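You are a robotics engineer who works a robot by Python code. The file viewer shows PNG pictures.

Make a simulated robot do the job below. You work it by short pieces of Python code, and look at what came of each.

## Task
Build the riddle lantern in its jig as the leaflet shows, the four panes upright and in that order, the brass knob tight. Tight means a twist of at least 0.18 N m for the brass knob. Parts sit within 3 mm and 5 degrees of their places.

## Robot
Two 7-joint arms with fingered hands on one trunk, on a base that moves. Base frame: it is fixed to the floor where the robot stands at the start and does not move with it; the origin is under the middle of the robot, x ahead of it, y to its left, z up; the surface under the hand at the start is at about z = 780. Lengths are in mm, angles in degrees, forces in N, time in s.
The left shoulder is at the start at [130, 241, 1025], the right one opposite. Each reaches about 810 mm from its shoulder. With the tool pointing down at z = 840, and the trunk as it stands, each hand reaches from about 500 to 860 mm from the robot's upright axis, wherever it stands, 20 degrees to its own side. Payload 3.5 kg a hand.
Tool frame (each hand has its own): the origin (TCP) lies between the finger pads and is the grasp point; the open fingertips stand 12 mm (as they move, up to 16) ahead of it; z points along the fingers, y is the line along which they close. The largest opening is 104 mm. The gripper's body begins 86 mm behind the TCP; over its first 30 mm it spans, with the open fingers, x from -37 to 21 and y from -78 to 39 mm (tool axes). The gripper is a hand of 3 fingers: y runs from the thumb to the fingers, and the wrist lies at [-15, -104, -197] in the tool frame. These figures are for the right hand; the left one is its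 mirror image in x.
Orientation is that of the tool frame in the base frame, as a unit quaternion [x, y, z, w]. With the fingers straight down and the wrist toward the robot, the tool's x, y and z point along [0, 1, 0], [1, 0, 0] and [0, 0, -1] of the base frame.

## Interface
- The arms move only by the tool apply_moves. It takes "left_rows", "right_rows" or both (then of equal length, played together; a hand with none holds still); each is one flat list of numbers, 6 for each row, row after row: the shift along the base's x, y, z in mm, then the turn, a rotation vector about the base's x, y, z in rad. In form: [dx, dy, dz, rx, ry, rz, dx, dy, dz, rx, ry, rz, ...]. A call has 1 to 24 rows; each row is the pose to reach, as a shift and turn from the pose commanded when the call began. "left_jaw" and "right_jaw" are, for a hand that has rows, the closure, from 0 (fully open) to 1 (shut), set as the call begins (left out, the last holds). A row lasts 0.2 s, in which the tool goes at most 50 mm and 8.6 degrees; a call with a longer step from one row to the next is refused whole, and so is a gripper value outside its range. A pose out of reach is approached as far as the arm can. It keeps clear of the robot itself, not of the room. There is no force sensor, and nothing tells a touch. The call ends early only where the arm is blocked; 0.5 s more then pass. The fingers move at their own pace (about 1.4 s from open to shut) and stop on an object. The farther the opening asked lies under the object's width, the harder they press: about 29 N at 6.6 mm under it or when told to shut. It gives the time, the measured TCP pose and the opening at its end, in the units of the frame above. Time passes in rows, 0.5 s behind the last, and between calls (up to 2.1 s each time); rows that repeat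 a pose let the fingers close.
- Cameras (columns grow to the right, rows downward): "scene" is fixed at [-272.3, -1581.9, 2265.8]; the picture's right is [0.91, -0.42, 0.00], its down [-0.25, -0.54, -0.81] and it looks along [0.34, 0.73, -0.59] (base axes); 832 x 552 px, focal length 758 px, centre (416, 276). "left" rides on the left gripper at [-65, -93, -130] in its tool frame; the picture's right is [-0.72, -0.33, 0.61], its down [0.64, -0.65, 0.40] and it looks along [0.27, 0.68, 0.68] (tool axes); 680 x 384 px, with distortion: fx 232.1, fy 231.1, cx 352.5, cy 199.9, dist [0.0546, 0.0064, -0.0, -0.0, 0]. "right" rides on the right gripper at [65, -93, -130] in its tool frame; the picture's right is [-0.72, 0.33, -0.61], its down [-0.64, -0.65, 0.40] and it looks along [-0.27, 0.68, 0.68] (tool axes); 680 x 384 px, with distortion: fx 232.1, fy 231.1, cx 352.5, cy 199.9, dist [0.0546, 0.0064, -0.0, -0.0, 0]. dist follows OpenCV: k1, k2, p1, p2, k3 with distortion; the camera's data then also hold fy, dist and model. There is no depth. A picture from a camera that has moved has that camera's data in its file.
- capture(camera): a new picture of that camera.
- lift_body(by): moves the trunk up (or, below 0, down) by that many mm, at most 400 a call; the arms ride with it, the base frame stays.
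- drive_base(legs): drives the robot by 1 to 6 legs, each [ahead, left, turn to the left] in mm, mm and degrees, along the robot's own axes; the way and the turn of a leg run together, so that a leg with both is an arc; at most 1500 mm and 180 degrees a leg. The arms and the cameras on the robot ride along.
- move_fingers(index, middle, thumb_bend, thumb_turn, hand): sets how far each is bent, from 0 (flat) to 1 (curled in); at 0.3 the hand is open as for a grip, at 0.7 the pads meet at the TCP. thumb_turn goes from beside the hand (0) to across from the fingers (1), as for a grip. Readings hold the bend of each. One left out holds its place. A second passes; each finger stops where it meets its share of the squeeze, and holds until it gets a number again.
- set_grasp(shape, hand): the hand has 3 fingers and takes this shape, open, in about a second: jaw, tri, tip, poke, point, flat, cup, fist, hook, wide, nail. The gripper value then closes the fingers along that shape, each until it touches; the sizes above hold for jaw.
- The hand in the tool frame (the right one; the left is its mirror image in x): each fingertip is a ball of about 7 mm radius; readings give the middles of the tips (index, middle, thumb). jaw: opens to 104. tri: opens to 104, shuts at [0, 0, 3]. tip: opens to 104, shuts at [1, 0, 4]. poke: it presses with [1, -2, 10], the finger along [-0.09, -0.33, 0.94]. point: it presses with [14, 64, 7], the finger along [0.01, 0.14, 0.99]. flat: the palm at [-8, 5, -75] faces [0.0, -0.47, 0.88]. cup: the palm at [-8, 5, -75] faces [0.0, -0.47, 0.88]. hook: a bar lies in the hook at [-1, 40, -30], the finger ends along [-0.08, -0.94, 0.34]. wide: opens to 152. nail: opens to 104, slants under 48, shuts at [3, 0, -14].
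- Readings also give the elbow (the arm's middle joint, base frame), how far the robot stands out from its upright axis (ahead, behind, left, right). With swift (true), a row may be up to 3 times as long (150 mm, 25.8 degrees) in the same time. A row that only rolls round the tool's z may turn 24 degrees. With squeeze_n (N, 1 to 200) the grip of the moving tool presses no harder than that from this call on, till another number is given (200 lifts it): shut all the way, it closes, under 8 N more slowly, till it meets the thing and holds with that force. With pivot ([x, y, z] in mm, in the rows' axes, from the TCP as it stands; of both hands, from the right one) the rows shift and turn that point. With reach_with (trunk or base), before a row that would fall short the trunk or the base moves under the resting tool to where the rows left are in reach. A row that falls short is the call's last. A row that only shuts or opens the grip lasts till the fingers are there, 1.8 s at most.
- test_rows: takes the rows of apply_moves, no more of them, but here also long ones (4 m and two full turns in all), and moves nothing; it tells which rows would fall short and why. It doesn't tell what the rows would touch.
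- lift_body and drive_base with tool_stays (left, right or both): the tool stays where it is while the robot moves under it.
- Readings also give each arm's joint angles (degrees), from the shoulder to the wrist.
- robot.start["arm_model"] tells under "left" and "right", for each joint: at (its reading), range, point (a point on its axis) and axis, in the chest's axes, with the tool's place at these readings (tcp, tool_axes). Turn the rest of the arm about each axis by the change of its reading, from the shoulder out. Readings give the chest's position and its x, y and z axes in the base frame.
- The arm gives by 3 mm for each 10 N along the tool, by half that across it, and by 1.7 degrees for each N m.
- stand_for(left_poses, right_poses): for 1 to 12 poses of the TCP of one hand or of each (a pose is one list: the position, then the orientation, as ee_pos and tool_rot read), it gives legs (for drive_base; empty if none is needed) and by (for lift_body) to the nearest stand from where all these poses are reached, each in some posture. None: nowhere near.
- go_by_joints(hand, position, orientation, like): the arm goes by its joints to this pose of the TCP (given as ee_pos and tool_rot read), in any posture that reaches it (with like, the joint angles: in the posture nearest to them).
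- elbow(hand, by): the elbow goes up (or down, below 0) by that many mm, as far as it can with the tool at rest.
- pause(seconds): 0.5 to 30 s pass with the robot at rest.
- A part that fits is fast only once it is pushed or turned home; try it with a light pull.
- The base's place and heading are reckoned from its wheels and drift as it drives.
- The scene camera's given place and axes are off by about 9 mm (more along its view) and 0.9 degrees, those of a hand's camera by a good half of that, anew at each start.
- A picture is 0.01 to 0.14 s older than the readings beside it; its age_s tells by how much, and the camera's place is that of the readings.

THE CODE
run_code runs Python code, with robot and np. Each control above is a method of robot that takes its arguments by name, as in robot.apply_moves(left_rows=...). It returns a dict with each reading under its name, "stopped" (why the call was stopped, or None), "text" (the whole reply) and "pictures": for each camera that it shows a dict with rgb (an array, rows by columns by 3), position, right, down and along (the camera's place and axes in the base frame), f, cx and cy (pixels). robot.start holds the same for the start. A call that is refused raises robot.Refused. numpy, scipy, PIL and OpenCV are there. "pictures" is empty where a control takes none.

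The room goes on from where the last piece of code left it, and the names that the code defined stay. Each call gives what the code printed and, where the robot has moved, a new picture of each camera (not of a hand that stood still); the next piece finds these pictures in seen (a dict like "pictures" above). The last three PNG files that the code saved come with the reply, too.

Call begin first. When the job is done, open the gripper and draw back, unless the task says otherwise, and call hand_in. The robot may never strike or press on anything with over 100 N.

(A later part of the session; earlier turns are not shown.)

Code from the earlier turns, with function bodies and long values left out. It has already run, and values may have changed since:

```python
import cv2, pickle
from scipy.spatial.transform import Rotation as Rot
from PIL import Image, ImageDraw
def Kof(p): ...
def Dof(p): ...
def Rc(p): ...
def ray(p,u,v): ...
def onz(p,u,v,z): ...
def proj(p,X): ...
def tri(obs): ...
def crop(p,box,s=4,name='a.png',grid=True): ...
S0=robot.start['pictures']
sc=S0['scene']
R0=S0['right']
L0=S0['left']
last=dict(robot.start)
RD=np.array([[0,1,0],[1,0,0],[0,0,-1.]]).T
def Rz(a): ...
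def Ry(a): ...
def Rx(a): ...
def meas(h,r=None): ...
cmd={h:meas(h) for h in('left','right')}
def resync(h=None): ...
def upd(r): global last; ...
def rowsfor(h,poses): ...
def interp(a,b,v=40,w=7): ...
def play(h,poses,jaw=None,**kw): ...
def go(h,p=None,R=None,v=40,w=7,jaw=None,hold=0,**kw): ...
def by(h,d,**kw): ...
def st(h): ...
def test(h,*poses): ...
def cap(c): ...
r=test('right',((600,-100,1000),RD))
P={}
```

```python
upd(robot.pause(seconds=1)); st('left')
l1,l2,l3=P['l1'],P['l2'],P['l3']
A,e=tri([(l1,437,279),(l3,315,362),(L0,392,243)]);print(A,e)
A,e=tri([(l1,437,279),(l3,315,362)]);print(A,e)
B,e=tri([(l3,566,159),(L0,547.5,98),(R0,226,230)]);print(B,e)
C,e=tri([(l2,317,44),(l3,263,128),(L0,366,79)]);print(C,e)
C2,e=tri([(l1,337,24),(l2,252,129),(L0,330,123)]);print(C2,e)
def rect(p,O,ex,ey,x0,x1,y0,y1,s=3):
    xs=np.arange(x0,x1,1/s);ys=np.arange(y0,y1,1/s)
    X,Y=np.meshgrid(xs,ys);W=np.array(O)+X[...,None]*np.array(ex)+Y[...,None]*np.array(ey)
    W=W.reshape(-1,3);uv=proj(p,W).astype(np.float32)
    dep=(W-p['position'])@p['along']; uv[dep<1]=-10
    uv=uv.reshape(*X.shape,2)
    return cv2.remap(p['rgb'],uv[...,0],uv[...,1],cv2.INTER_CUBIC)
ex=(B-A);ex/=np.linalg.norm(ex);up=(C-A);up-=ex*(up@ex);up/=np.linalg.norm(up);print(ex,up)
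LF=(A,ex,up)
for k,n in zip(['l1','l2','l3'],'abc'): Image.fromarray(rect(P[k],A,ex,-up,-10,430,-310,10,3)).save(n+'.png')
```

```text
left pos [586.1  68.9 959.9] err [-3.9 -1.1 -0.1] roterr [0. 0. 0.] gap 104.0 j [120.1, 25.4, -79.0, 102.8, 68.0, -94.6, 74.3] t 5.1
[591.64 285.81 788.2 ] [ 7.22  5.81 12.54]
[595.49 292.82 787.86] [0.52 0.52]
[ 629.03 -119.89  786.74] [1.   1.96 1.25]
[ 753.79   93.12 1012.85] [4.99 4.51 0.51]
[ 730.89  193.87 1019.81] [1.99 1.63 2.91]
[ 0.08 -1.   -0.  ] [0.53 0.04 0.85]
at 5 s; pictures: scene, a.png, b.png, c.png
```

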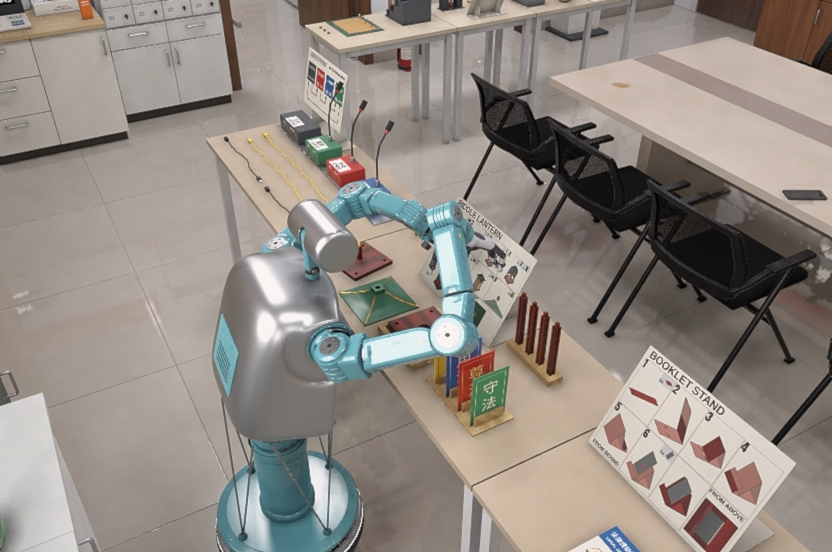

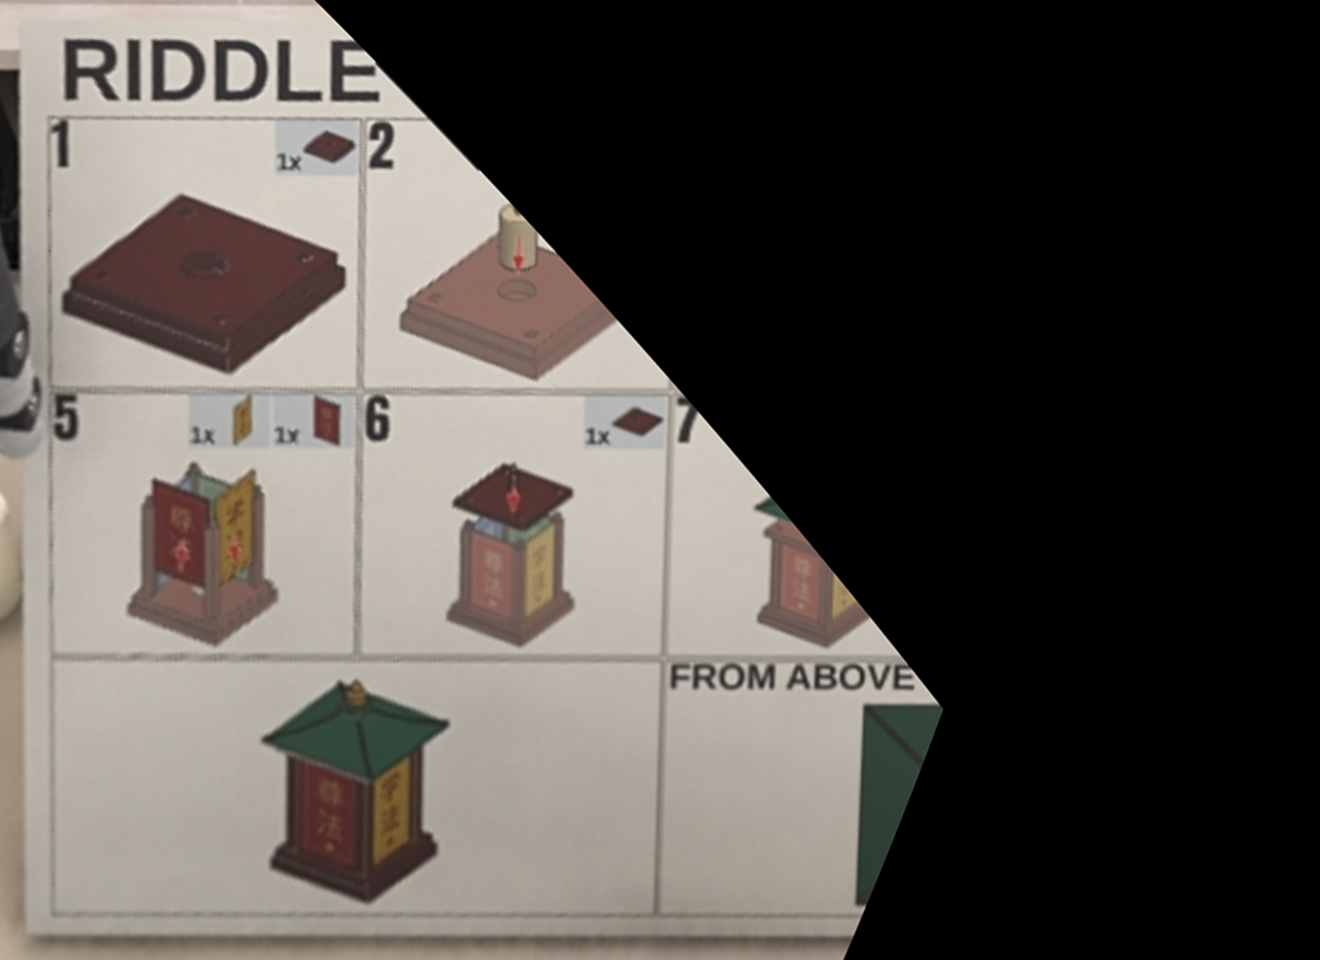

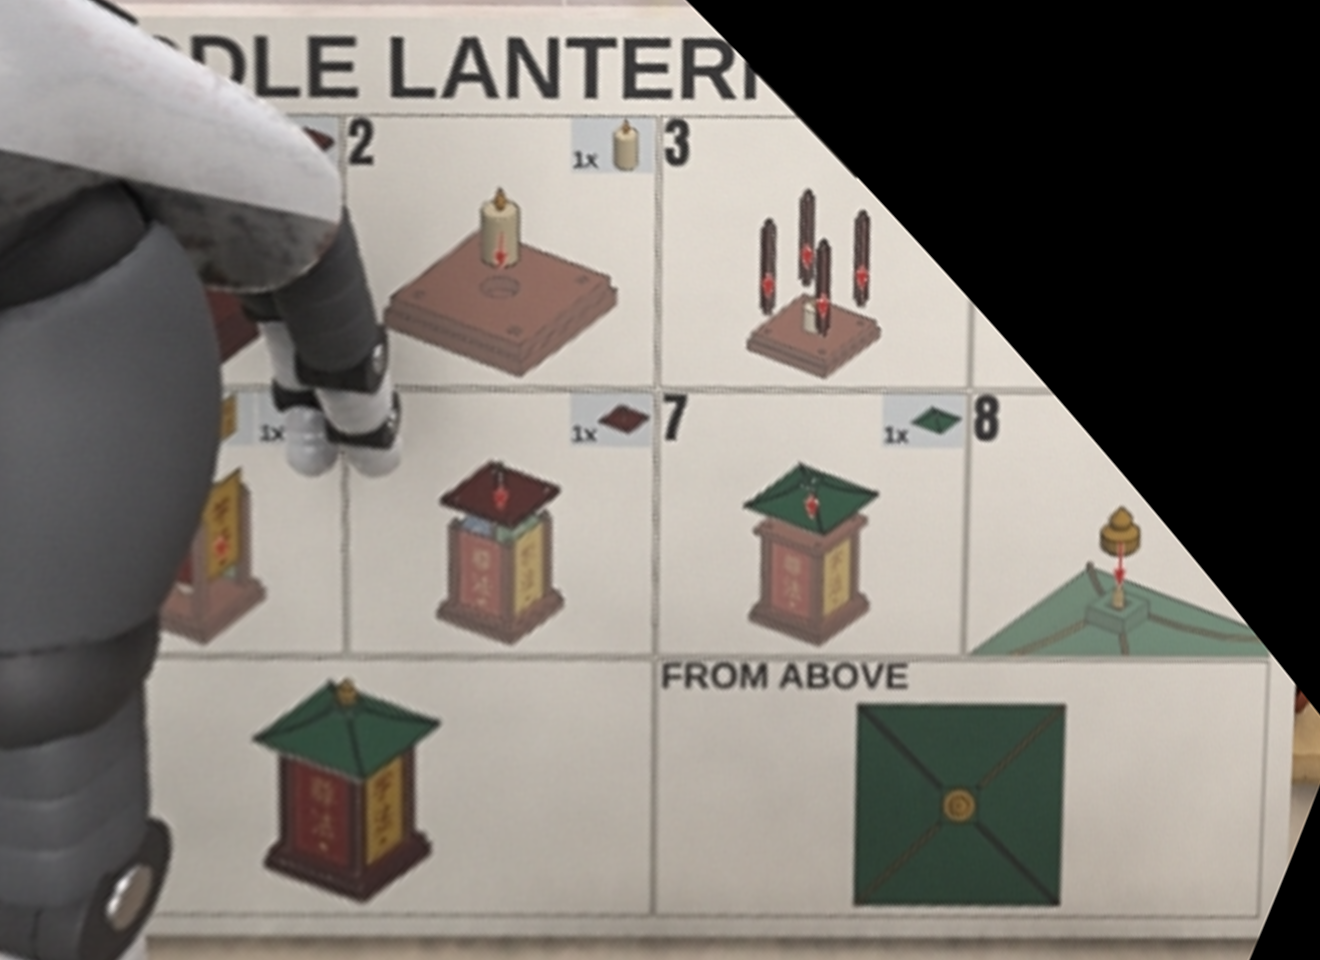

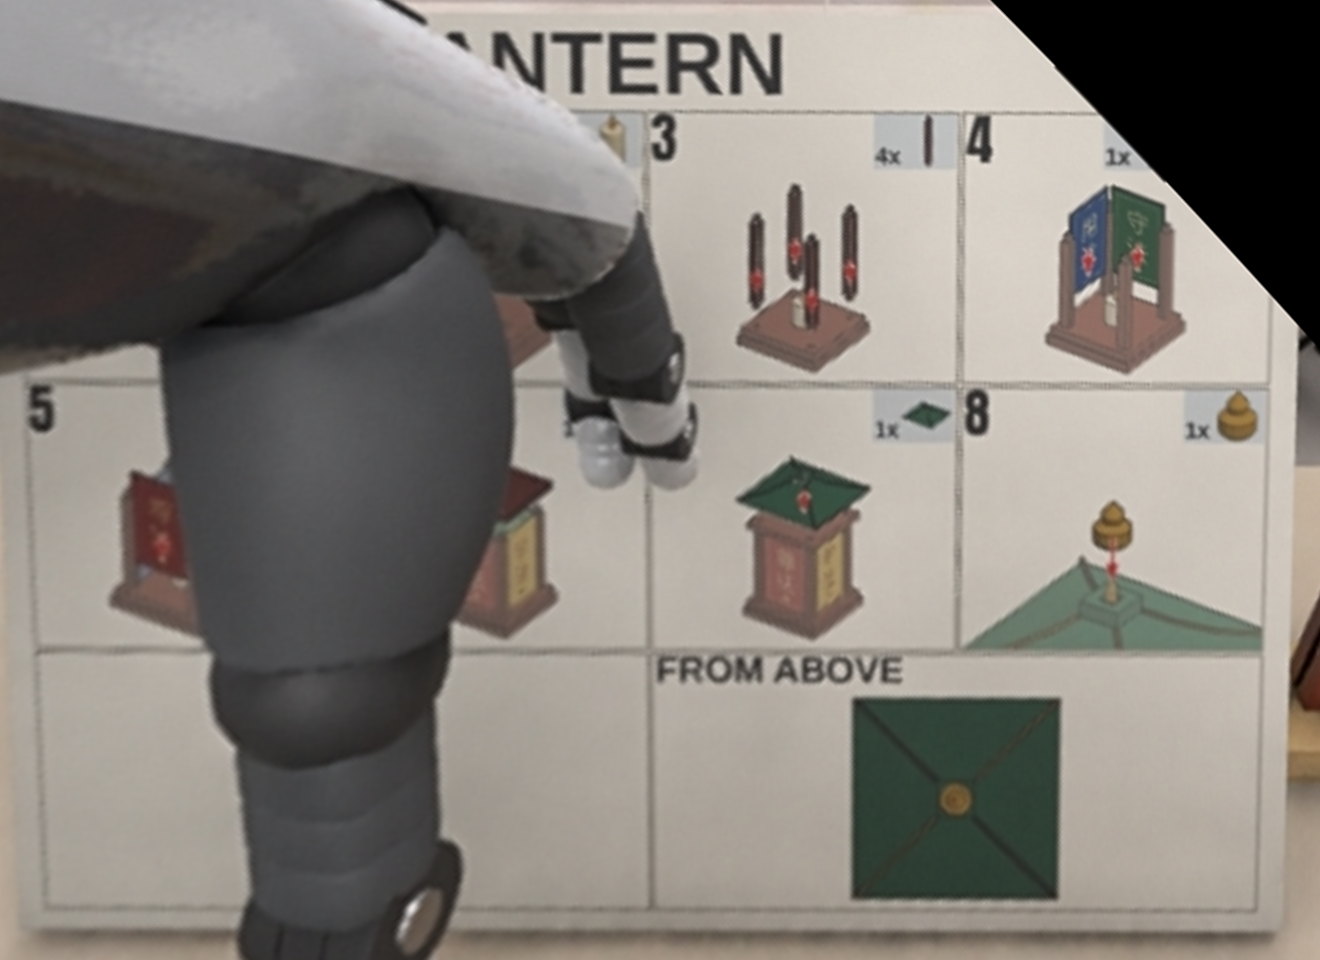

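```python
print(last['text'])
CL=[P['l1'],P['l2'],P['l3']]
cand=[((520,150,960),Rz(-35)@RD),((520,60,950),Rz(30)@RD),((500,120,950),Rz(-60)@RD),((540,160,950),Ry(-25)@RD),((500,150,960),Ry(20)@RD),((520,130,950),Rx(-25)@RD),((520,150,950),Rx(25)@RD),((470,130,920),RD)]
for c in cand: test('left',c)
```

```text
clock: 5.1
left_ee_pos: [586.1, 68.9, 959.9]
left_tool_rot: [0.707, 0.707, 0.0, 0.0]
left_finger_gap: 104.0
left_shape: jaw
left_bend: [0.3, 0.3, 0.3, 0.97]
left_fingertips: [[-6.5, 57.6, 3.0], [11.1, 59.2, 4.3], [0.0, -58.8, 2.5]]
left_joint angles: [120.1, 25.4, -79.0, 102.8, 68.0, -94.6, 74.3]
left_elbow: [410.3, 342.1, 1088.2]
right_ee_pos: [530.9, -201.5, 1134.3]
right_tool_rot: [0.707, 0.707, 0.0, 0.0]
right_finger_gap: 103.5
right_shape: jaw
right_bend: [0.3, 0.3, 0.3, 0.97]
right_fingertips: [[5.6, 57.6, 3.3], [-11.2, 59.4, 3.7], [0.1, -59.2, 3.1]]
right_joint angles: [131.0, 37.5, -56.7, 97.1, 81.0, -115.4, 54.3]
right_elbow: [359.2, -405.0, 1133.2]
trunk travel left (down, up): [-125.0, 629.0]
robot x, y, heading: [-3.6, -0.3, 0.2]
stands out: [662.0, 240.0, 406.0, 481.0]
chest position: [112.9, 0.3, 1028.7]
chest axes: [[0.9505, 0.0, -0.3107], [0.0, 1.0, 0.0], [0.3107, 0.0, 0.9505]]
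every row is in reach
left fingertips at the last pose, as now bent (base frame): [[563.0, 112.0, 957.0], [574.0, 125.0, 956.0], [471.0, 184.0, 958.0]]
every row is in reach
left fingertips at the last pose, as now bent (base frame): [[573.0, 84.0, 947.0], [565.0, 99.0, 946.0], [468.0, 30.0, 948.0]]
every row is in reach
left fingertips at the last pose, as now bent (base frame): [[523.0, 67.0, 947.0], [538.0, 74.0, 946.0], [470.0, 171.0, 948.0]]
every row is in reach
left fingertips at the last pose, as now bent (base frame): [[593.0, 154.0, 972.0], [595.0, 171.0, 972.0], [487.0, 160.0, 924.0]]
every row is in reach
left fingertips at the last pose, as now bent (base frame): [[553.0, 144.0, 938.0], [553.0, 161.0, 936.0], [443.0, 150.0, 979.0]]
every row is in reach
left fingertips at the last pose, as now bent (base frame): [[577.0, 123.0, 950.0], [578.0, 138.0, 942.0], [460.0, 129.0, 948.0]]
every row is in reach
left fingertips at the last pose, as now bent (base frame): [[577.0, 146.0, 945.0], [578.0, 162.0, 951.0], [460.0, 151.0, 948.0]]
every row is in reach
left fingertips at the last pose, as now bent (base frame): [[527.0, 124.0, 917.0], [528.0, 141.0, 916.0], [410.0, 130.0, 918.0]]
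at 5 s; pictures: scene
```

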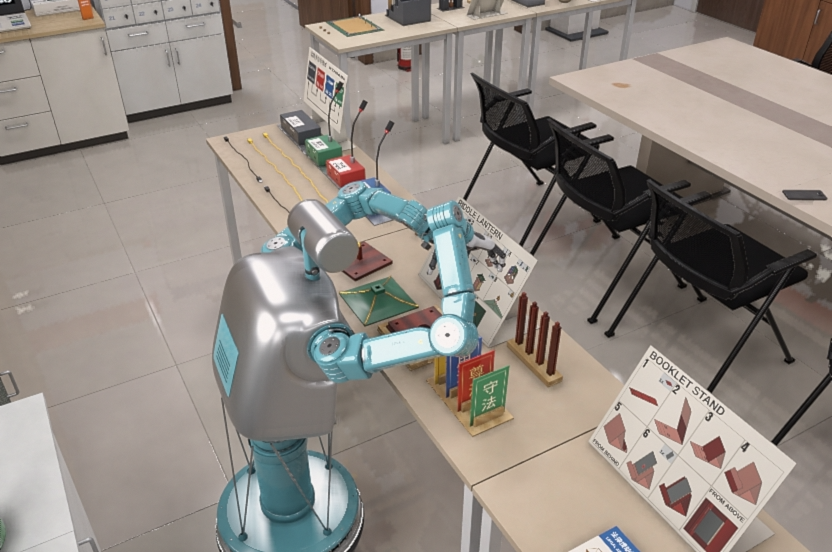

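```python
for c in cand:
    go('left',c[0],c[1],hold=2); st('left'); CL.append(cap('left'))
def sheet(ps,name,cols=2):
    n=len(ps);rows=(n+cols-1)//cols
    im=Image.new('RGB',(680*cols,384*rows))
    for i,p in enumerate(ps): im.paste(Image.fromarray(p['rgb']),(680*(i%cols),384*(i//cols)))
    im.save(name)
sheet(CL[3:],'a.png')
```

```text
left pos [519.1 150.5 961.5] err [-0.9  0.5  1.5] roterr [-0.05 -0.15  0.18] gap 104.0 j [114.3, 51.9, -69.4, 120.4, 85.0, -79.4, 35.5] t 6.9
left pos [520.8  60.4 950. ] err [0.8 0.4 0. ] roterr [ 0.06  0.1  -0.1 ] gap 104.0 j [135.3, 16.7, -94.6, 108.7, 83.4, -103.4, 117.2] t 9.7
left pos [498.1 119.5 952.4] err [-1.9 -0.5  2.4] roterr [-0.08 -0.14 -0.09] gap 104.0 j [121.0, 51.4, -82.7, 117.0, 100.7, -65.0, 8.2] t 12.8
left pos [538.5 159.  950.3] err [-1.5 -1.   0.3] roterr [-0.35 -0.16  0.09] gap 104.0 j [119.4, 50.1, -88.5, 141.2, 40.7, -91.4, 90.3] t 15.4
left pos [500.2 149.2 960.4] err [ 0.2 -0.8  0.4] roterr [-0.07  0.11  0.09] gap 104.0 j [123.1, 40.2, -81.0, 109.7, 92.1, -98.0, 69.8] t 17.4
left pos [520.6 129.1 952.5] err [ 0.6 -0.9  2.5] roterr [ 0.25 -0.1  -0.06] gap 104.0 j [111.8, 56.7, -75.3, 128.7, 73.0, -71.4, 83.7] t 18.8
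left pos [520.6 150.6 951.3] err [0.6 0.6 1.3] roterr [ 0.    0.04 -0.16] gap 104.0 j [135.4, 27.9, -99.0, 118.7, 74.8, -102.2, 77.0] t 21.3
left pos [469.5 131.8 920.1] err [-0.5  1.8  0.1] roterr [ 0.08 -0.08  0.32] gap 104.0 j [128.3, 42.9, -91.4, 136.3, 72.9, -90.2, 93.8] t 22.6
at 23 s; pictures: scene, left, a.png
```

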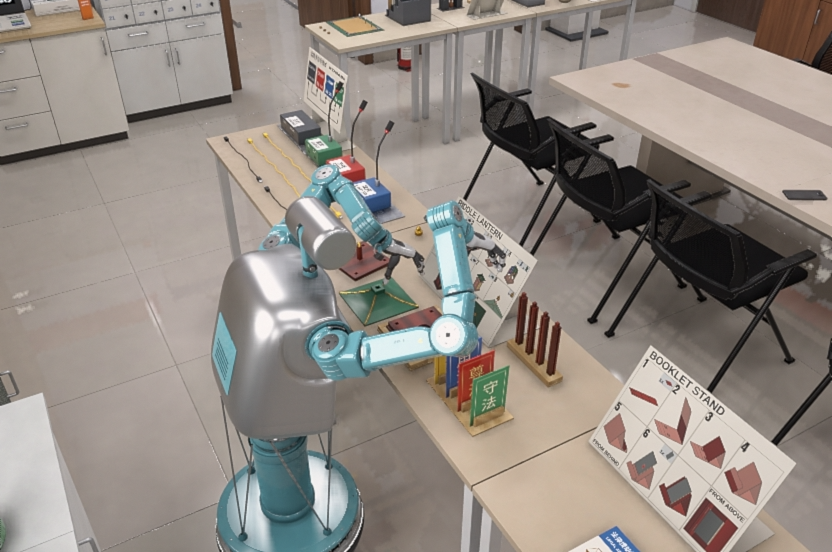

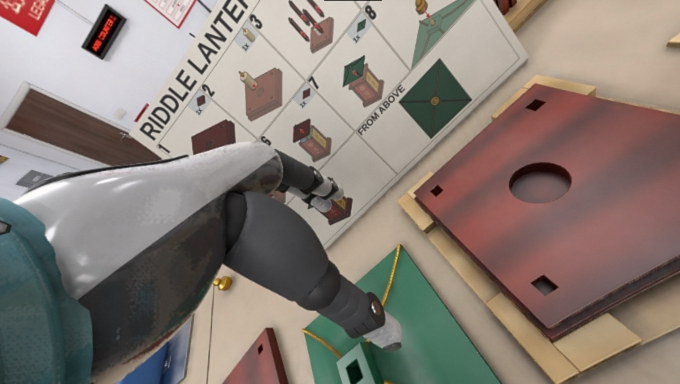

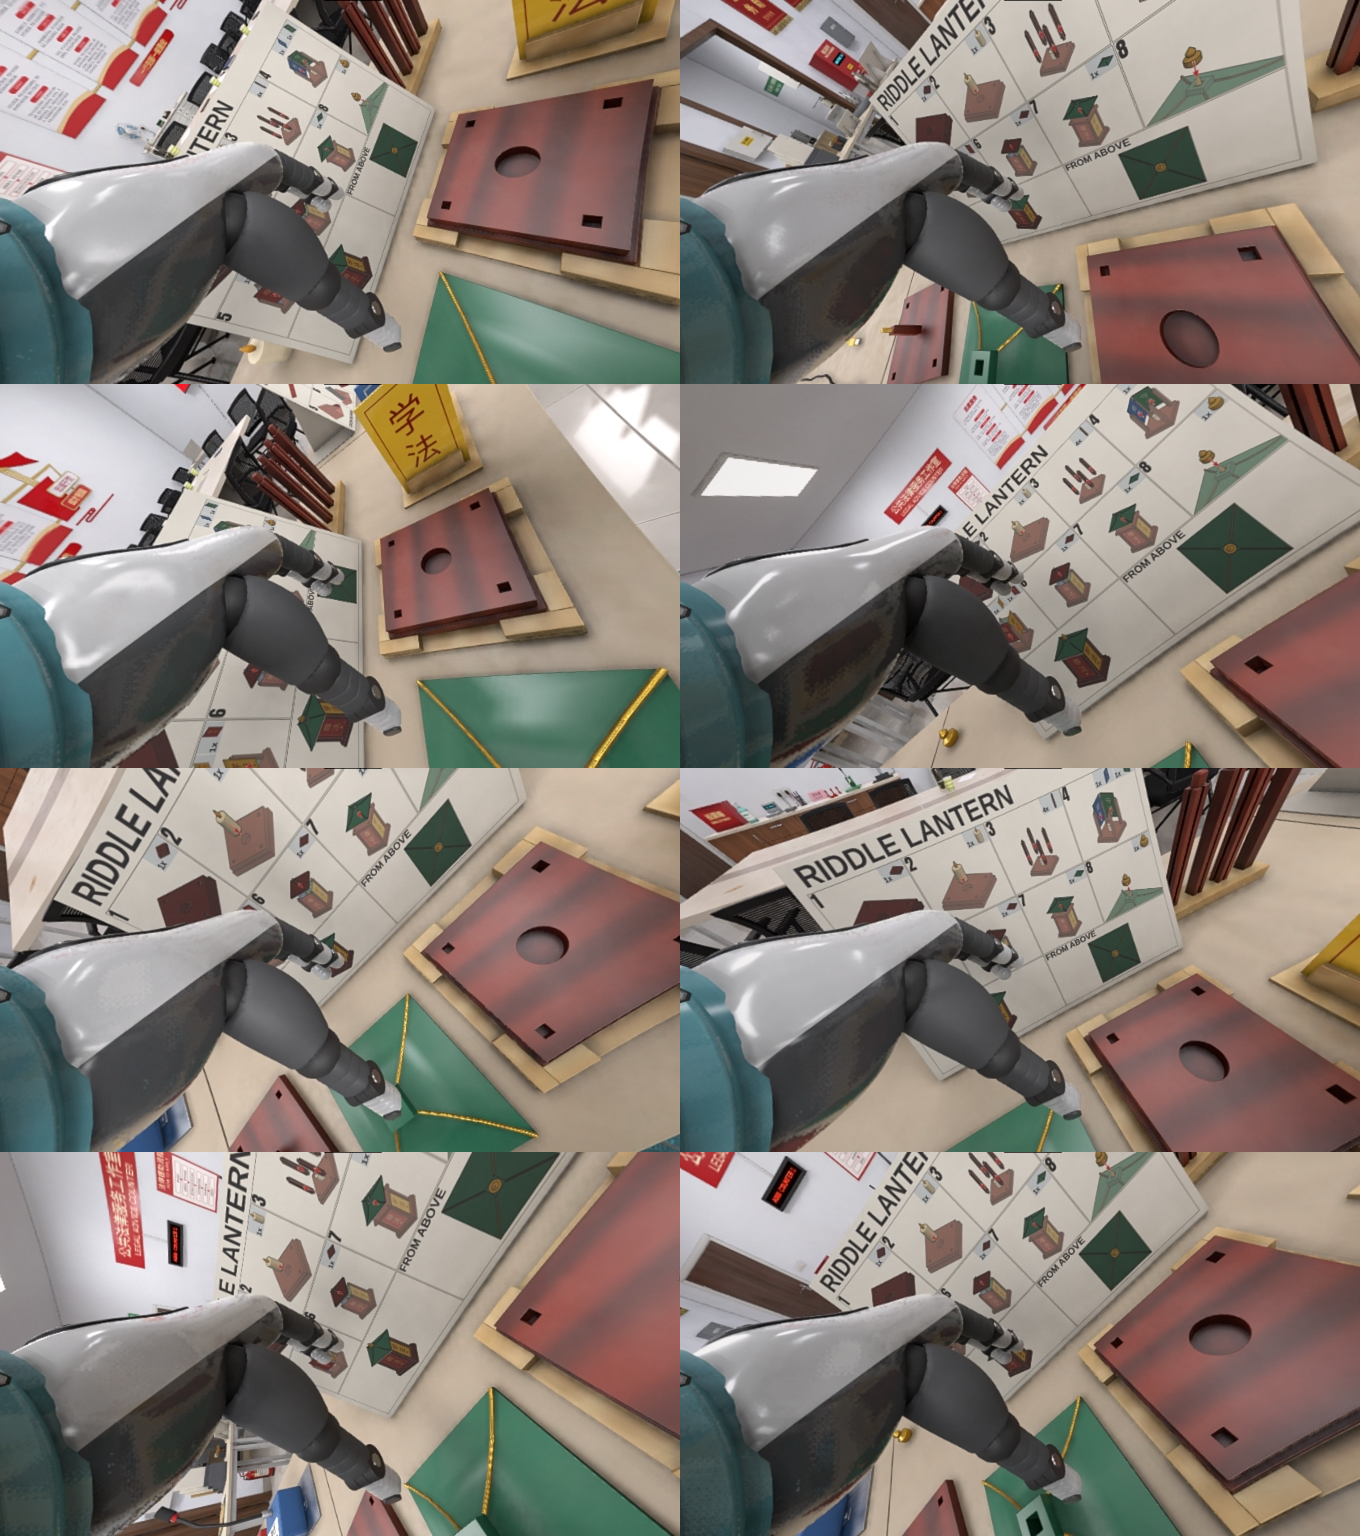

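```python
print('yellow top',tri([(CL[5],404,383-384+384*0+1),(R0,250,283)]))
go('left',(470,380,1060),RD,hold=1); st('left')
candR=[((560,-60,1000),RD),((580,20,970),RD),((520,0,960),Rz(35)@RD),((520,60,960),Rz(-30)@RD),((500,0,960),Rz(60)@RD),((540,0,960),Ry(-25)@RD),((500,0,970),Ry(20)@RD),((520,20,970),Rx(25)@RD),((520,0,980),Rx(-25)@RD),((470,-20,960),RD)]
for c in candR: test('right',c)
```

```text
yellow top (array([ 491.92, -189.76,  948.05]), array([33.7, 33.7]))
left pos [ 470.6  379.8 1063.4] err [ 0.6 -0.2  3.4] roterr [ 0.08 -0.08  0.24] gap 104.0 j [137.1, 79.2, -75.8, 114.6, 91.7, -97.3, 35.5] t 24.9
every row is in reach
right fingertips at the last pose, as now bent (base frame): [[618.0, -53.0, 997.0], [619.0, -70.0, 996.0], [501.0, -59.0, 998.0]]
every row is in reach
right fingertips at the last pose, as now bent (base frame): [[638.0, 27.0, 967.0], [639.0, 10.0, 966.0], [521.0, 21.0, 968.0]]
every row is in reach
right fingertips at the last pose, as now bent (base frame): [[564.0, 39.0, 957.0], [575.0, 26.0, 956.0], [472.0, -33.0, 958.0]]
every row is in reach
right fingertips at the last pose, as now bent (base frame): [[574.0, 37.0, 957.0], [566.0, 22.0, 956.0], [469.0, 91.0, 958.0]]
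every row is in reach
right fingertips at the last pose, as now bent (base frame): [[524.0, 54.0, 957.0], [539.0, 47.0, 956.0], [471.0, -50.0, 958.0]]
every row is in reach
right fingertips at the last pose, as now bent (base frame): [[594.0, 7.0, 982.0], [596.0, -10.0, 981.0], [488.0, 1.0, 933.0]]
every row is in reach
right fingertips at the last pose, as now bent (base frame): [[554.0, 7.0, 947.0], [554.0, -10.0, 946.0], [444.0, 1.0, 988.0]]
every row is in reach
right fingertips at the last pose, as now bent (base frame): [[578.0, 28.0, 970.0], [579.0, 13.0, 962.0], [461.0, 22.0, 968.0]]
every row is in reach
right fingertips at the last pose, as now bent (base frame): [[578.0, 5.0, 975.0], [579.0, -11.0, 981.0], [461.0, 0.0, 978.0]]
every row is in reach
right fingertips at the last pose, as now bent (base frame): [[528.0, -13.0, 957.0], [529.0, -30.0, 956.0], [411.0, -19.0, 958.0]]
at 25 s; pictures: scene, left
```

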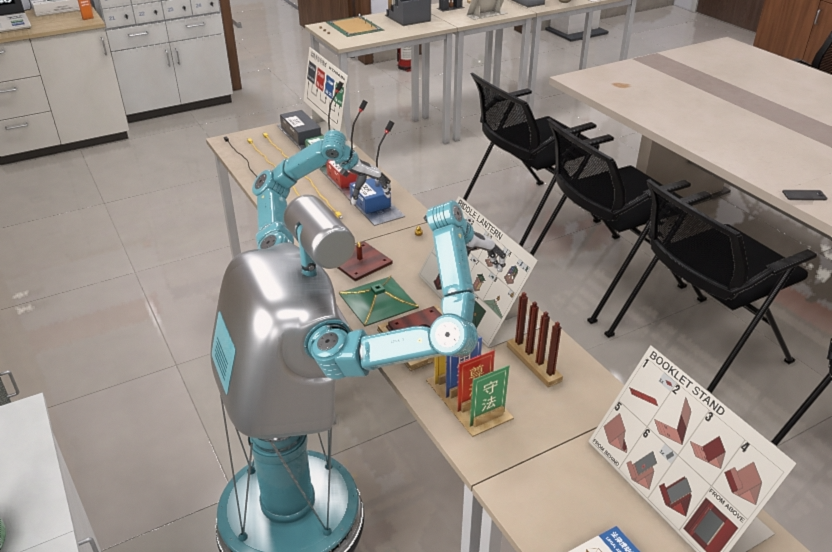

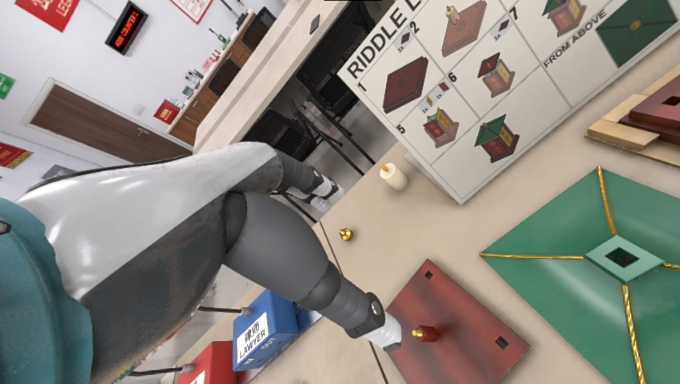

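```python
P['l4']=cap('left')
r=upd(robot.lift_body(by=100)); print(r['text']); resync()
for c in candR: test('right',c)
```

```text
clock: 26.9
left_ee_pos: [470.5, 379.5, 1158.8]
left_tool_rot: [0.706, 0.709, 0.001, -0.001]
left_finger_gap: 104.0
left_shape: jaw
left_bend: [0.3, 0.3, 0.3, 0.97]
left_fingertips: [[-6.5, 57.6, 3.0], [11.1, 59.2, 4.3], [0.0, -58.8, 2.5]]
left_joint angles: [96.1, 68.3, -38.3, 108.6, 80.0, -106.1, 32.4]
left_elbow: [213.6, 513.5, 1153.9]
right_ee_pos: [530.8, -201.7, 1232.0]
right_tool_rot: [0.708, 0.707, -0.001, 0.003]
right_finger_gap: 103.5
right_shape: jaw
right_bend: [0.3, 0.3, 0.3, 0.97]
right_fingertips: [[5.6, 57.6, 3.3], [-11.2, 59.4, 3.7], [0.1, -59.2, 3.1]]
right_joint angles: [115.3, 32.8, -51.2, 91.1, 69.7, -115.3, 47.1]
right_elbow: [335.4, -390.5, 1225.0]
trunk travel left (down, up): [-237.0, 517.0]
robot x, y, heading: [-3.5, -0.3, 0.2]
stands out: [607.0, 240.0, 587.0, 463.0]
chest position: [65.7, 0.5, 1144.0]
chest axes: [[0.9832, 0.0, -0.1827], [0.0, 1.0, -0.0001], [0.1827, 0.0001, 0.9832]]
every row is in reach
right fingertips at the last pose, as now bent (base frame): [[618.0, -53.0, 998.0], [619.0, -70.0, 997.0], [501.0, -59.0, 1000.0]]
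every row is in reach
right fingertips at the last pose, as now bent (base frame): [[638.0, 27.0, 968.0], [639.0, 10.0, 967.0], [521.0, 21.0, 970.0]]
every row is in reach
right fingertips at the last pose, as now bent (base frame): [[564.0, 39.0, 958.0], [574.0, 26.0, 957.0], [471.0, -33.0, 960.0]]
every row is in reach
right fingertips at the last pose, as now bent (base frame): [[573.0, 37.0, 958.0], [565.0, 22.0, 957.0], [468.0, 90.0, 960.0]]
every row is in reach
right fingertips at the last pose, as now bent (base frame): [[523.0, 54.0, 958.0], [539.0, 47.0, 957.0], [470.0, -50.0, 960.0]]
every row is in reach
right fingertips at the last pose, as now bent (base frame): [[593.0, 7.0, 983.0], [595.0, -10.0, 983.0], [487.0, 1.0, 935.0]]
every row is in reach
right fingertips at the last pose, as now bent (base frame): [[553.0, 7.0, 949.0], [554.0, -10.0, 947.0], [444.0, 1.0, 990.0]]
every row is in reach
right fingertips at the last pose, as now bent (base frame): [[578.0, 28.0, 971.0], [579.0, 13.0, 963.0], [461.0, 22.0, 970.0]]
every row is in reach
right fingertips at the last pose, as now bent (base frame): [[578.0, 5.0, 976.0], [579.0, -11.0, 982.0], [461.0, 0.0, 980.0]]
every row is in reach
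right fingertips at the last pose, as now bent (base frame): [[528.0, -13.0, 958.0], [529.0, -30.0, 957.0], [411.0, -19.0, 960.0]]
at 27 s; pictures: scene, right, left
```

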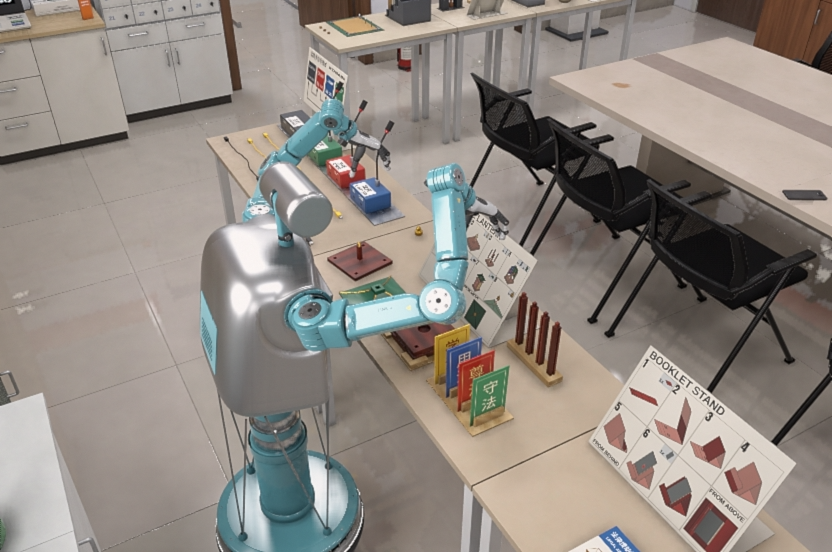

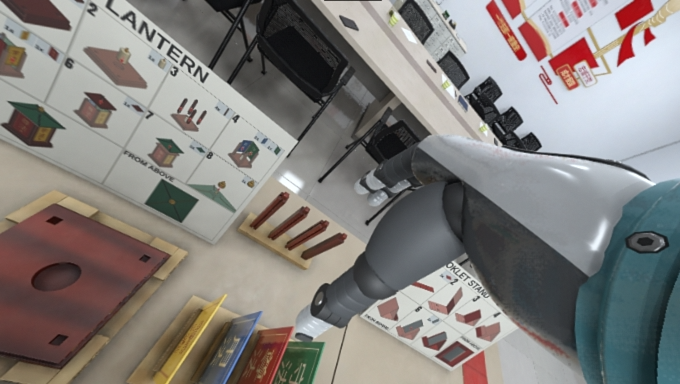

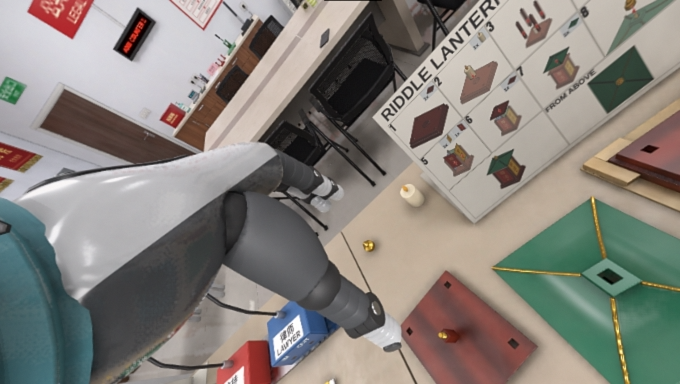

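```python
CR=[]
for c in candR:
    r=go('right',c[0],c[1],hold=2); st('right'); print('   elbow',last['right_elbow'],last['chest position'],last['robot x, y, heading']); CR.append(cap('right'))
    if r.get('stopped'): break
sheet(CR,'a.png')
```

```text
right pos [561.7 -62.4 999.8] err [ 1.7 -2.4 -0.2] roterr [ 0.32  0.   -0.16] gap 103.4 j [102.3, 24.6, -81.9, 101.9, 57.6, -89.2, 75.4] t 29.0
   elbow [370.6, -338.7, 1153.9] [64.7, -1.0, 1144.9] [-3.6, -0.3, 0.2]
right pos [580.8  21.4 972.1] err [0.8 1.4 2.1] roterr [ 0.16  0.   -0.16] gap 103.4 j [99.6, 8.7, -83.8, 86.0, 52.9, -87.0, 76.3] t 30.4
   elbow [384.5, -256.2, 1139.0] [64.9, -0.8, 1144.9] [-3.6, -0.3, 0.2]
right pos [521.7   1.8 962.3] err [1.7 1.8 2.3] roterr [ 0.26 -0.   -0.13] gap 103.4 j [97.0, 24.3, -82.1, 105.5, 61.4, -71.2, 48.8] t 31.9
   elbow [371.2, -340.1, 1127.0] [66.4, -0.5, 1143.0] [-3.6, -0.3, 0.2]
right pos [519.3  60.4 961.3] err [-0.7  0.4  1.3] roterr [0.36 0.07 0.16] gap 103.4 j [103.9, -6.4, -90.2, 81.3, 59.8, -105.8, 112.8] t 34.5
   elbow [380.9, -178.8, 1156.5] [65.8, -0.6, 1143.4] [-3.6, -0.3, 0.2]
right pos [499.2   0.3 964.7] err [-0.8  0.3  4.7] roterr [0.06 0.22 0.09] gap 103.4 j [101.6, 28.6, -87.1, 104.2, 80.9, -57.6, 18.5] t 37.6
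   elbow [365.9, -360.6, 1146.2] [66.4, -0.5, 1142.4] [-3.6, -0.3, 0.2]
right pos [541.2   0.5 961. ] err [1.2 0.5 1. ] roterr [ 0.25  0.09 -0.03] gap 103.4 j [94.1, 15.8, -92.1, 115.4, 21.1, -98.0, 95.6] t 40.2
   elbow [382.1, -294.7, 1103.0] [66.5, -0.7, 1142.3] [-3.6, -0.3, 0.2]
right pos [499.4   1.2 972.2] err [-0.6  1.2  2.2] roterr [ 0.24  0.12 -0.04] gap 103.4 j [98.0, 12.0, -76.8, 91.1, 71.1, -98.7, 75.5] t 42.2
   elbow [385.9, -277.4, 1133.7] [65.5, -1.3, 1143.8] [-3.6, -0.3, 0.2]
right pos [520.9  19.6 971.2] err [ 0.9 -0.4  1.2] roterr [0.16 0.4  0.42] gap 103.4 j [87.6, 25.7, -74.5, 112.8, 47.7, -77.4, 92.6] t 43.7
   elbow [365.8, -347.5, 1081.3] [65.7, -1.0, 1143.3] [-3.6, -0.3, 0.2]
right pos [521.7   0.7 980.8] err [1.7 0.7 0.8] roterr [0.25 0.25 0.03] gap 103.4 j [110.0, -0.8, -95.6, 88.9, 61.0, -104.4, 77.1] t 45.9
   elbow [381.3, -208.3, 1189.4] [66.1, 0.5, 1144.9] [-3.6, -0.3, 0.2]
right pos [468.1 -19.2 961.6] err [-1.9  0.8  1.6] roterr [ 0.41  0.08 -0.16] gap 103.4 j [103.7, 19.8, -88.9, 118.8, 56.9, -95.6, 97.3] t 47.3
   elbow [380.3, -317.1, 1154.1] [66.2, 1.2, 1141.6] [-3.6, -0.3, 0.2]
at 47 s; pictures: scene, right, a.png
```

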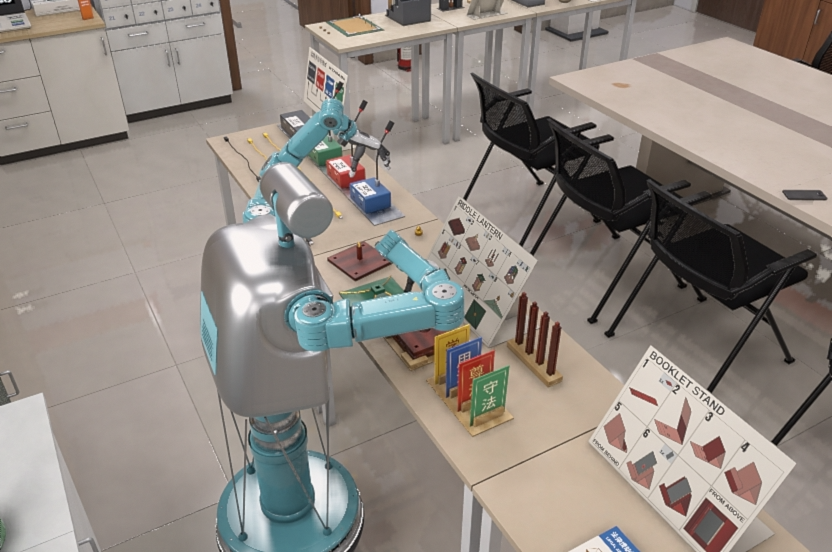

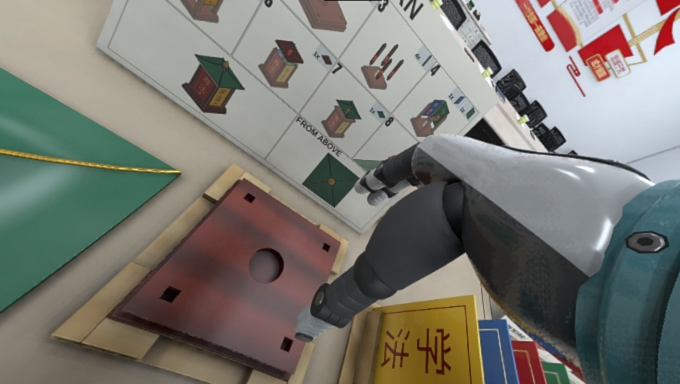

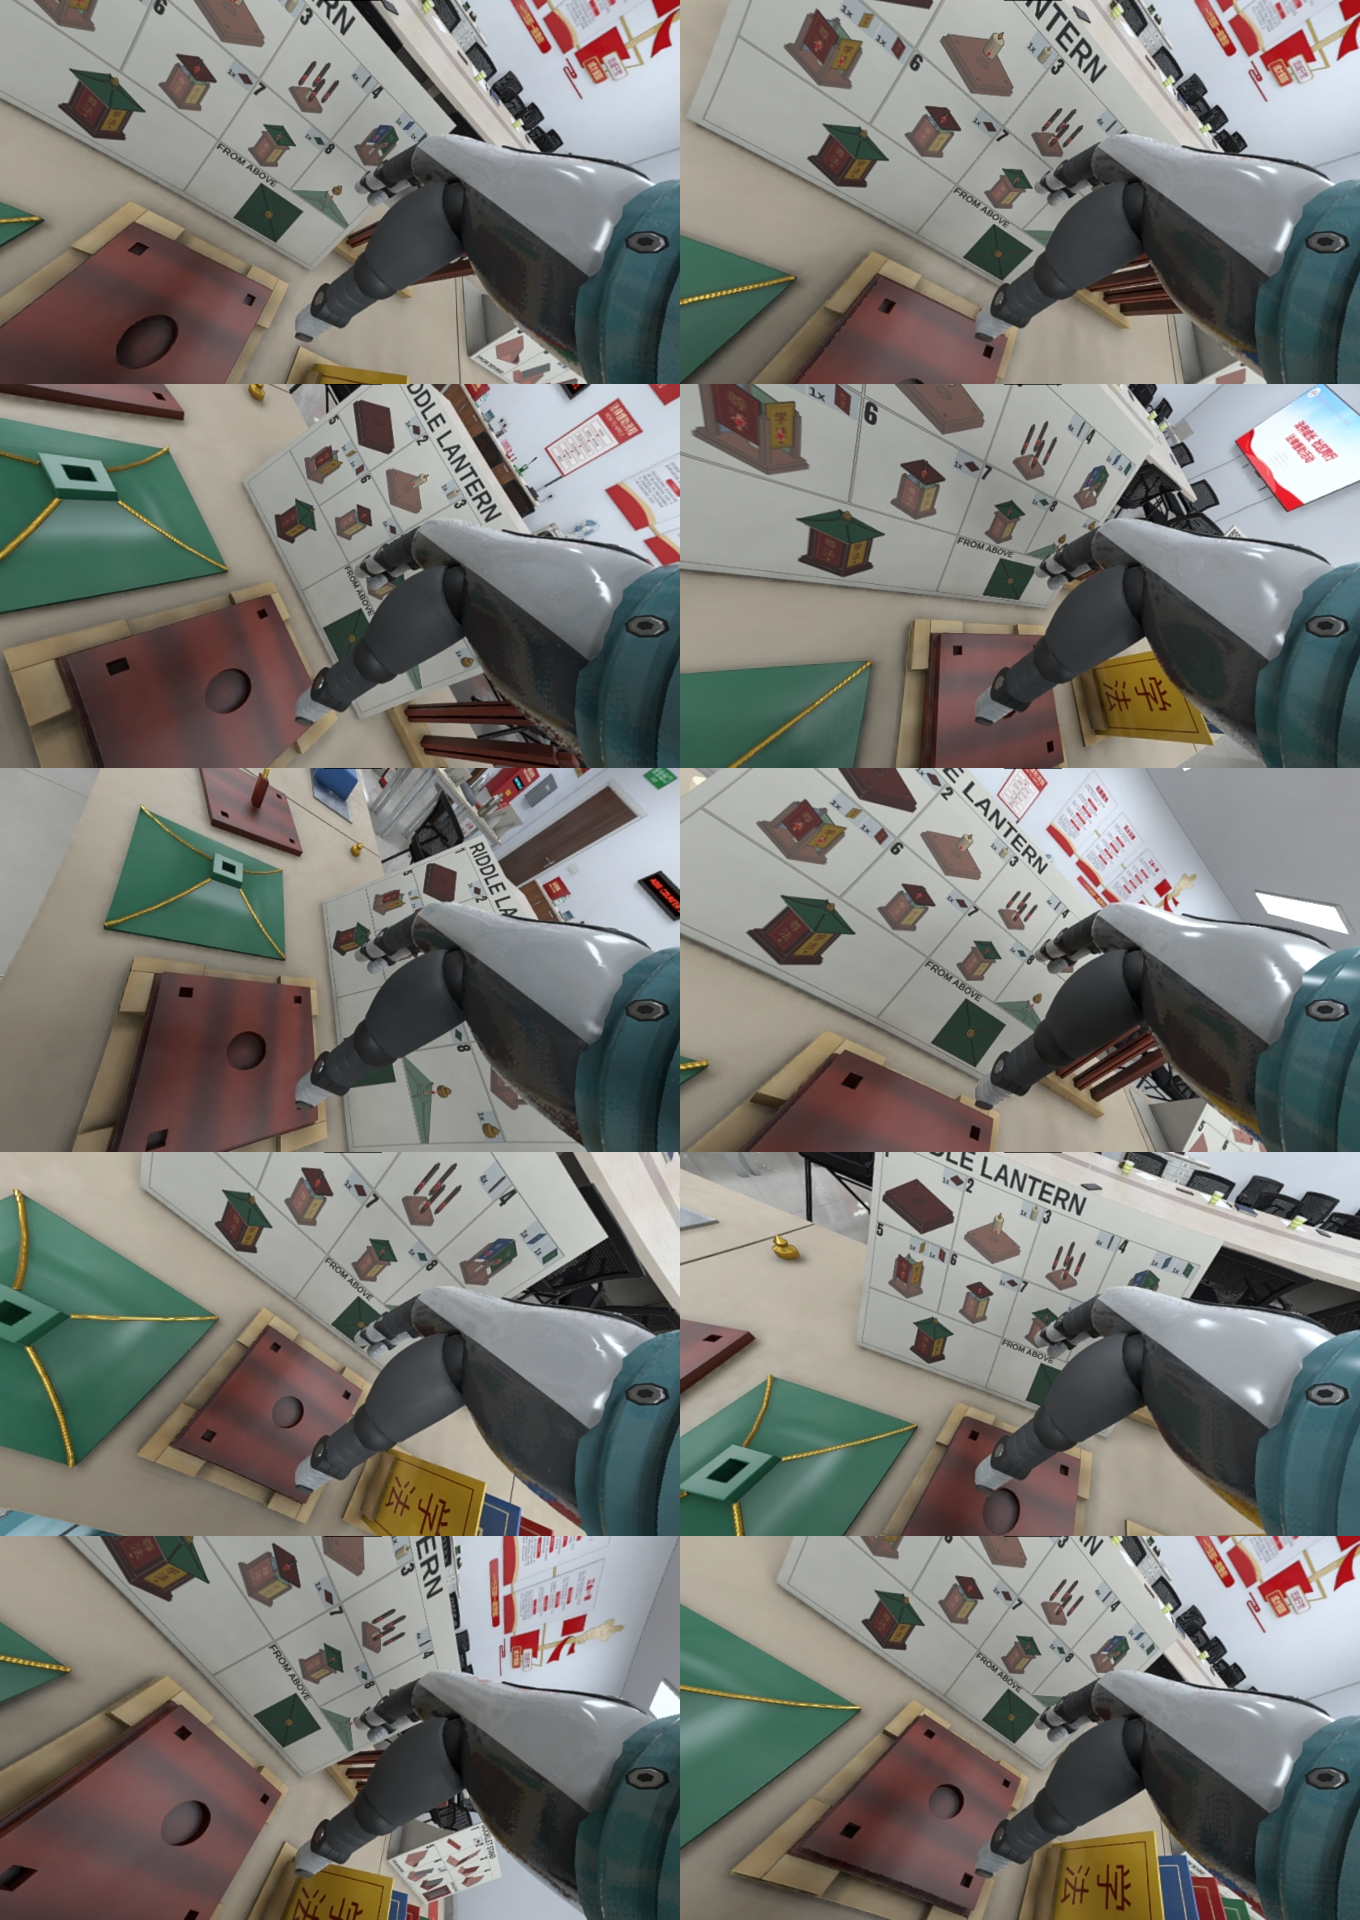

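```python
from scipy.optimize import least_squares
for p in CL: p['cam']='left'
for p in CR: p['cam']='right'
P['l4']['cam']='left'
DEL={'left':np.zeros(6),'right':np.zeros(6)}
def cor(p,d=None,extra=None):
    d=DEL[p['cam']] if d is None else d
    R=Rc(p); U,_,Vt=np.linalg.svd(R); R=U@Vt
    q=dict(p); pos=np.array(p['position'])+R@d[:3]; R2=R@Rot.from_rotvec(d[3:]).as_matrix()
    if extra is not None:
        pos=pos+extra[:3]; R2=Rot.from_rotvec(extra[3:]).as_matrix()@R2
    q['position']=pos; q['right'],q['down'],q['along']=R2.T; return q
def gray(a): return cv2.cvtColor(a,cv2.COLOR_RGB2GRAY).astype(np.float32)
def match(ref,img,c,hw,sr):
    x,y=c
    T=ref[y-hw:y+hw+1,x-hw:x+hw+1]; S=img[max(0,y-hw-sr):y+hw+sr+1,max(0,x-hw-sr):x+hw+sr+1]
    if S.shape!=(2*(hw+sr)+1,)*2: return None
    m=cv2.matchTemplate(S,T,cv2.TM_CCOEFF_NORMED); j,i=np.unravel_index(m.argmax(),m.shape)
    if not(0<i<m.shape[1]-1 and 0<j<m.shape[0]-1): return None
    dx=.5*(m[j,i-1]-m[j,i+1])/(m[j,i-1]-2*m[j,i]+m[j,i+1]); dy=.5*(m[j-1,i]-m[j+1,i])/(m[j-1,i]-2*m[j,i]+m[j+1,i])
    return x+i-sr+dx,y+j-sr+dy,m[j,i]
views=CL+CR+[P['l4']]
def gather(views,EX,plane,sr):
    A,ex,up=plane; s=2; x0,x1,y0,y1=-40,460,-340,40
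    Rs=[gray(rect(cor(p,None,EX[i]),A,ex,-up,x0,x1,y0,y1,s)) for i,p in enumerate(views)]
    Rs=[cv2.GaussianBlur(r,(0,0),1.0) for r in Rs]
    # patch centres in a.png/b.png coordinates (3 px/mm, origin -10,-310)
    cents={0:[(205,265),(330,150),(380,145),(200,550),(240,420),(320,420),(375,420),(65,420),(355,790),(355,720),(120,70),(250,70)],
           1:[(500,230),(500,300),(625,145),(675,145),(500,500),(500,590),(620,420),(675,420),(810,500),(810,590),(935,420),(985,420),(810,300),(720,678),(850,678),(960,805),(860,705),(1063,705),(858,905),(1060,905),(1120,540),(1118,610),(450,70),(600,70),(655,655),(655,910)],
           2:[(1110,240),(1115,330),(930,140),(980,140),(1235,415),(740,60),(1262,905)]}
    obs=[];pts=[]
    for ri,cs in cents.items():
        for (cx,cy) in cs:
            c=(int((cx/3-10-x0)*s),int((cy/3-310-y0)*s)); k=len(pts)
            pts.append(A+ex*(c[0]/s+x0)-up*(c[1]/s+y0))
            for i,p in enumerate(views):
                m=match(Rs[ri],Rs[i],c,26,sr)
                if m and m[2]>0.88:
                    W=A+ex*(m[0]/s+x0)-up*(m[1]/s+y0); uv=proj(cor(p,None,EX[i]),W)[0]
                    if 8<uv[0]<672 and 8<uv[1]<376: obs.append((i,k,*uv))
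    return np.array(obs),np.array(pts)
EX=[np.zeros(6) for p in views]
obs,pts=gather(views,EX,LF,30)
print(len(obs),np.bincount(obs[:,0].astype(int)))
def ba(views,obs,pts,sp=0.5,sr=0.1):
    n=len(views);m=len(pts);vi=obs[:,0].astype(int);ki=obs[:,1].astype(int)
    def un(x): return x[:6],x[6:12],x[12:12+6*n].reshape(n,6),x[12+6*n:].reshape(m,3)
    sc_=np.array([1,1,1,.01,.01,.01])
    def f(x):
        dl,dr,E,X=un(x);res=np.zeros((len(obs),2))
        for i,p in enumerate(views):
            s=vi==i
            if s.any(): res[s]=proj(cor(p,(dl if p['cam']=='left' else dr)*sc_,E[i]*sc_),X[ki[s]])-obs[s,2:]
        return np.r_[res.ravel()/0.25,(E[:,:3]/sp).ravel(),(E[:,3:]*.01/np.radians(sr)).ravel(),dl/10,dr/10,(X-pts).ravel()/100]
    x0=np.r_[DEL['left']/sc_,DEL['right']/sc_,np.zeros(6*n),pts.ravel()]
    r=least_squares(f,x0,loss='soft_l1',f_scale=2,max_nfev=30)
    dl,dr,E,X=un(r.x);res=r.fun[:2*len(obs)].reshape(-1,2)*.25
    C=np.linalg.inv(r.jac.T@r.jac); print('sd',np.sqrt(np.diag(C))[:12])
    print('rms',np.sqrt((res**2).mean()),'med',np.median(np.abs(res)))
    return dl*sc_,dr*sc_,E*sc_,X
dl,dr,E,X=ba(views,obs,pts)
print(dl[:3],np.degrees(dl[3:]),dr[:3],np.degrees(dr[3:]))
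print(np.c_[E[:,:3],np.degrees(E[:,3:])])
```

```text
538 [20 29 24 25 29  9 34 23 34 21 28 26 26 24 26 10 33 21 26 24 24 22]
sd [0.51 0.51 0.58 0.14 0.12 0.14 0.54 0.52 0.59 0.14 0.14 0.15]
rms 0.06064395629058436 med 0.03119953155739097
[ 2.71  0.12 -1.98] [ 0.22  0.44 -0.1 ] [ 1.22  2.11 -2.62] [-0.62  0.16  0.16]
[[ 0.4   0.61 -0.1   0.06 -0.02  0.06]
 [ 0.82 -0.27 -0.5   0.03 -0.    0.03]
 [-0.63 -0.12 -0.36 -0.03  0.1  -0.02]
 [ 0.16  0.03 -0.11  0.04 -0.   -0.01]
 [-0.45 -0.18 -0.06 -0.01  0.03  0.04]
 [ 0.1   0.    0.31  0.02 -0.07  0.01]
 [ 0.62 -0.3  -0.06 -0.06 -0.04 -0.11]
 [-0.33 -0.07  0.46 -0.04 -0.02  0.02]
 [ 0.36  0.14 -0.22  0.04 -0.02  0.07]
 [ 0.19 -0.48  0.68 -0.07 -0.08 -0.05]
 [-0.12 -0.08 -0.04 -0.02  0.01 -0.02]
 [ 0.11  0.67 -0.1   0.08  0.    0.03]
 [-0.26  0.5   0.11 -0.06  0.04  0.1 ]
 [ 0.61  0.15 -0.38  0.02 -0.01 -0.02]
 [-0.71 -0.21  0.03 -0.01  0.06 -0.07]
 [ 0.23  0.08 -0.43  0.    0.02 -0.05]
 [-0.69 -0.4   0.31 -0.04 -0.01  0.03]
 [-0.29  0.49 -0.    0.07  0.06  0.02]
 [ 0.56 -0.37 -0.14 -0.09 -0.04 -0.09]
 [ 0.19 -0.36 -0.1  -0.02 -0.03 -0.07]
 [-0.18  0.41  0.61  0.05 -0.06  0.08]
 [-0.78 -0.03  0.22  0.03  0.08 -0.07]]
at 47 s; pictures: none, as the robot has not moved
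```

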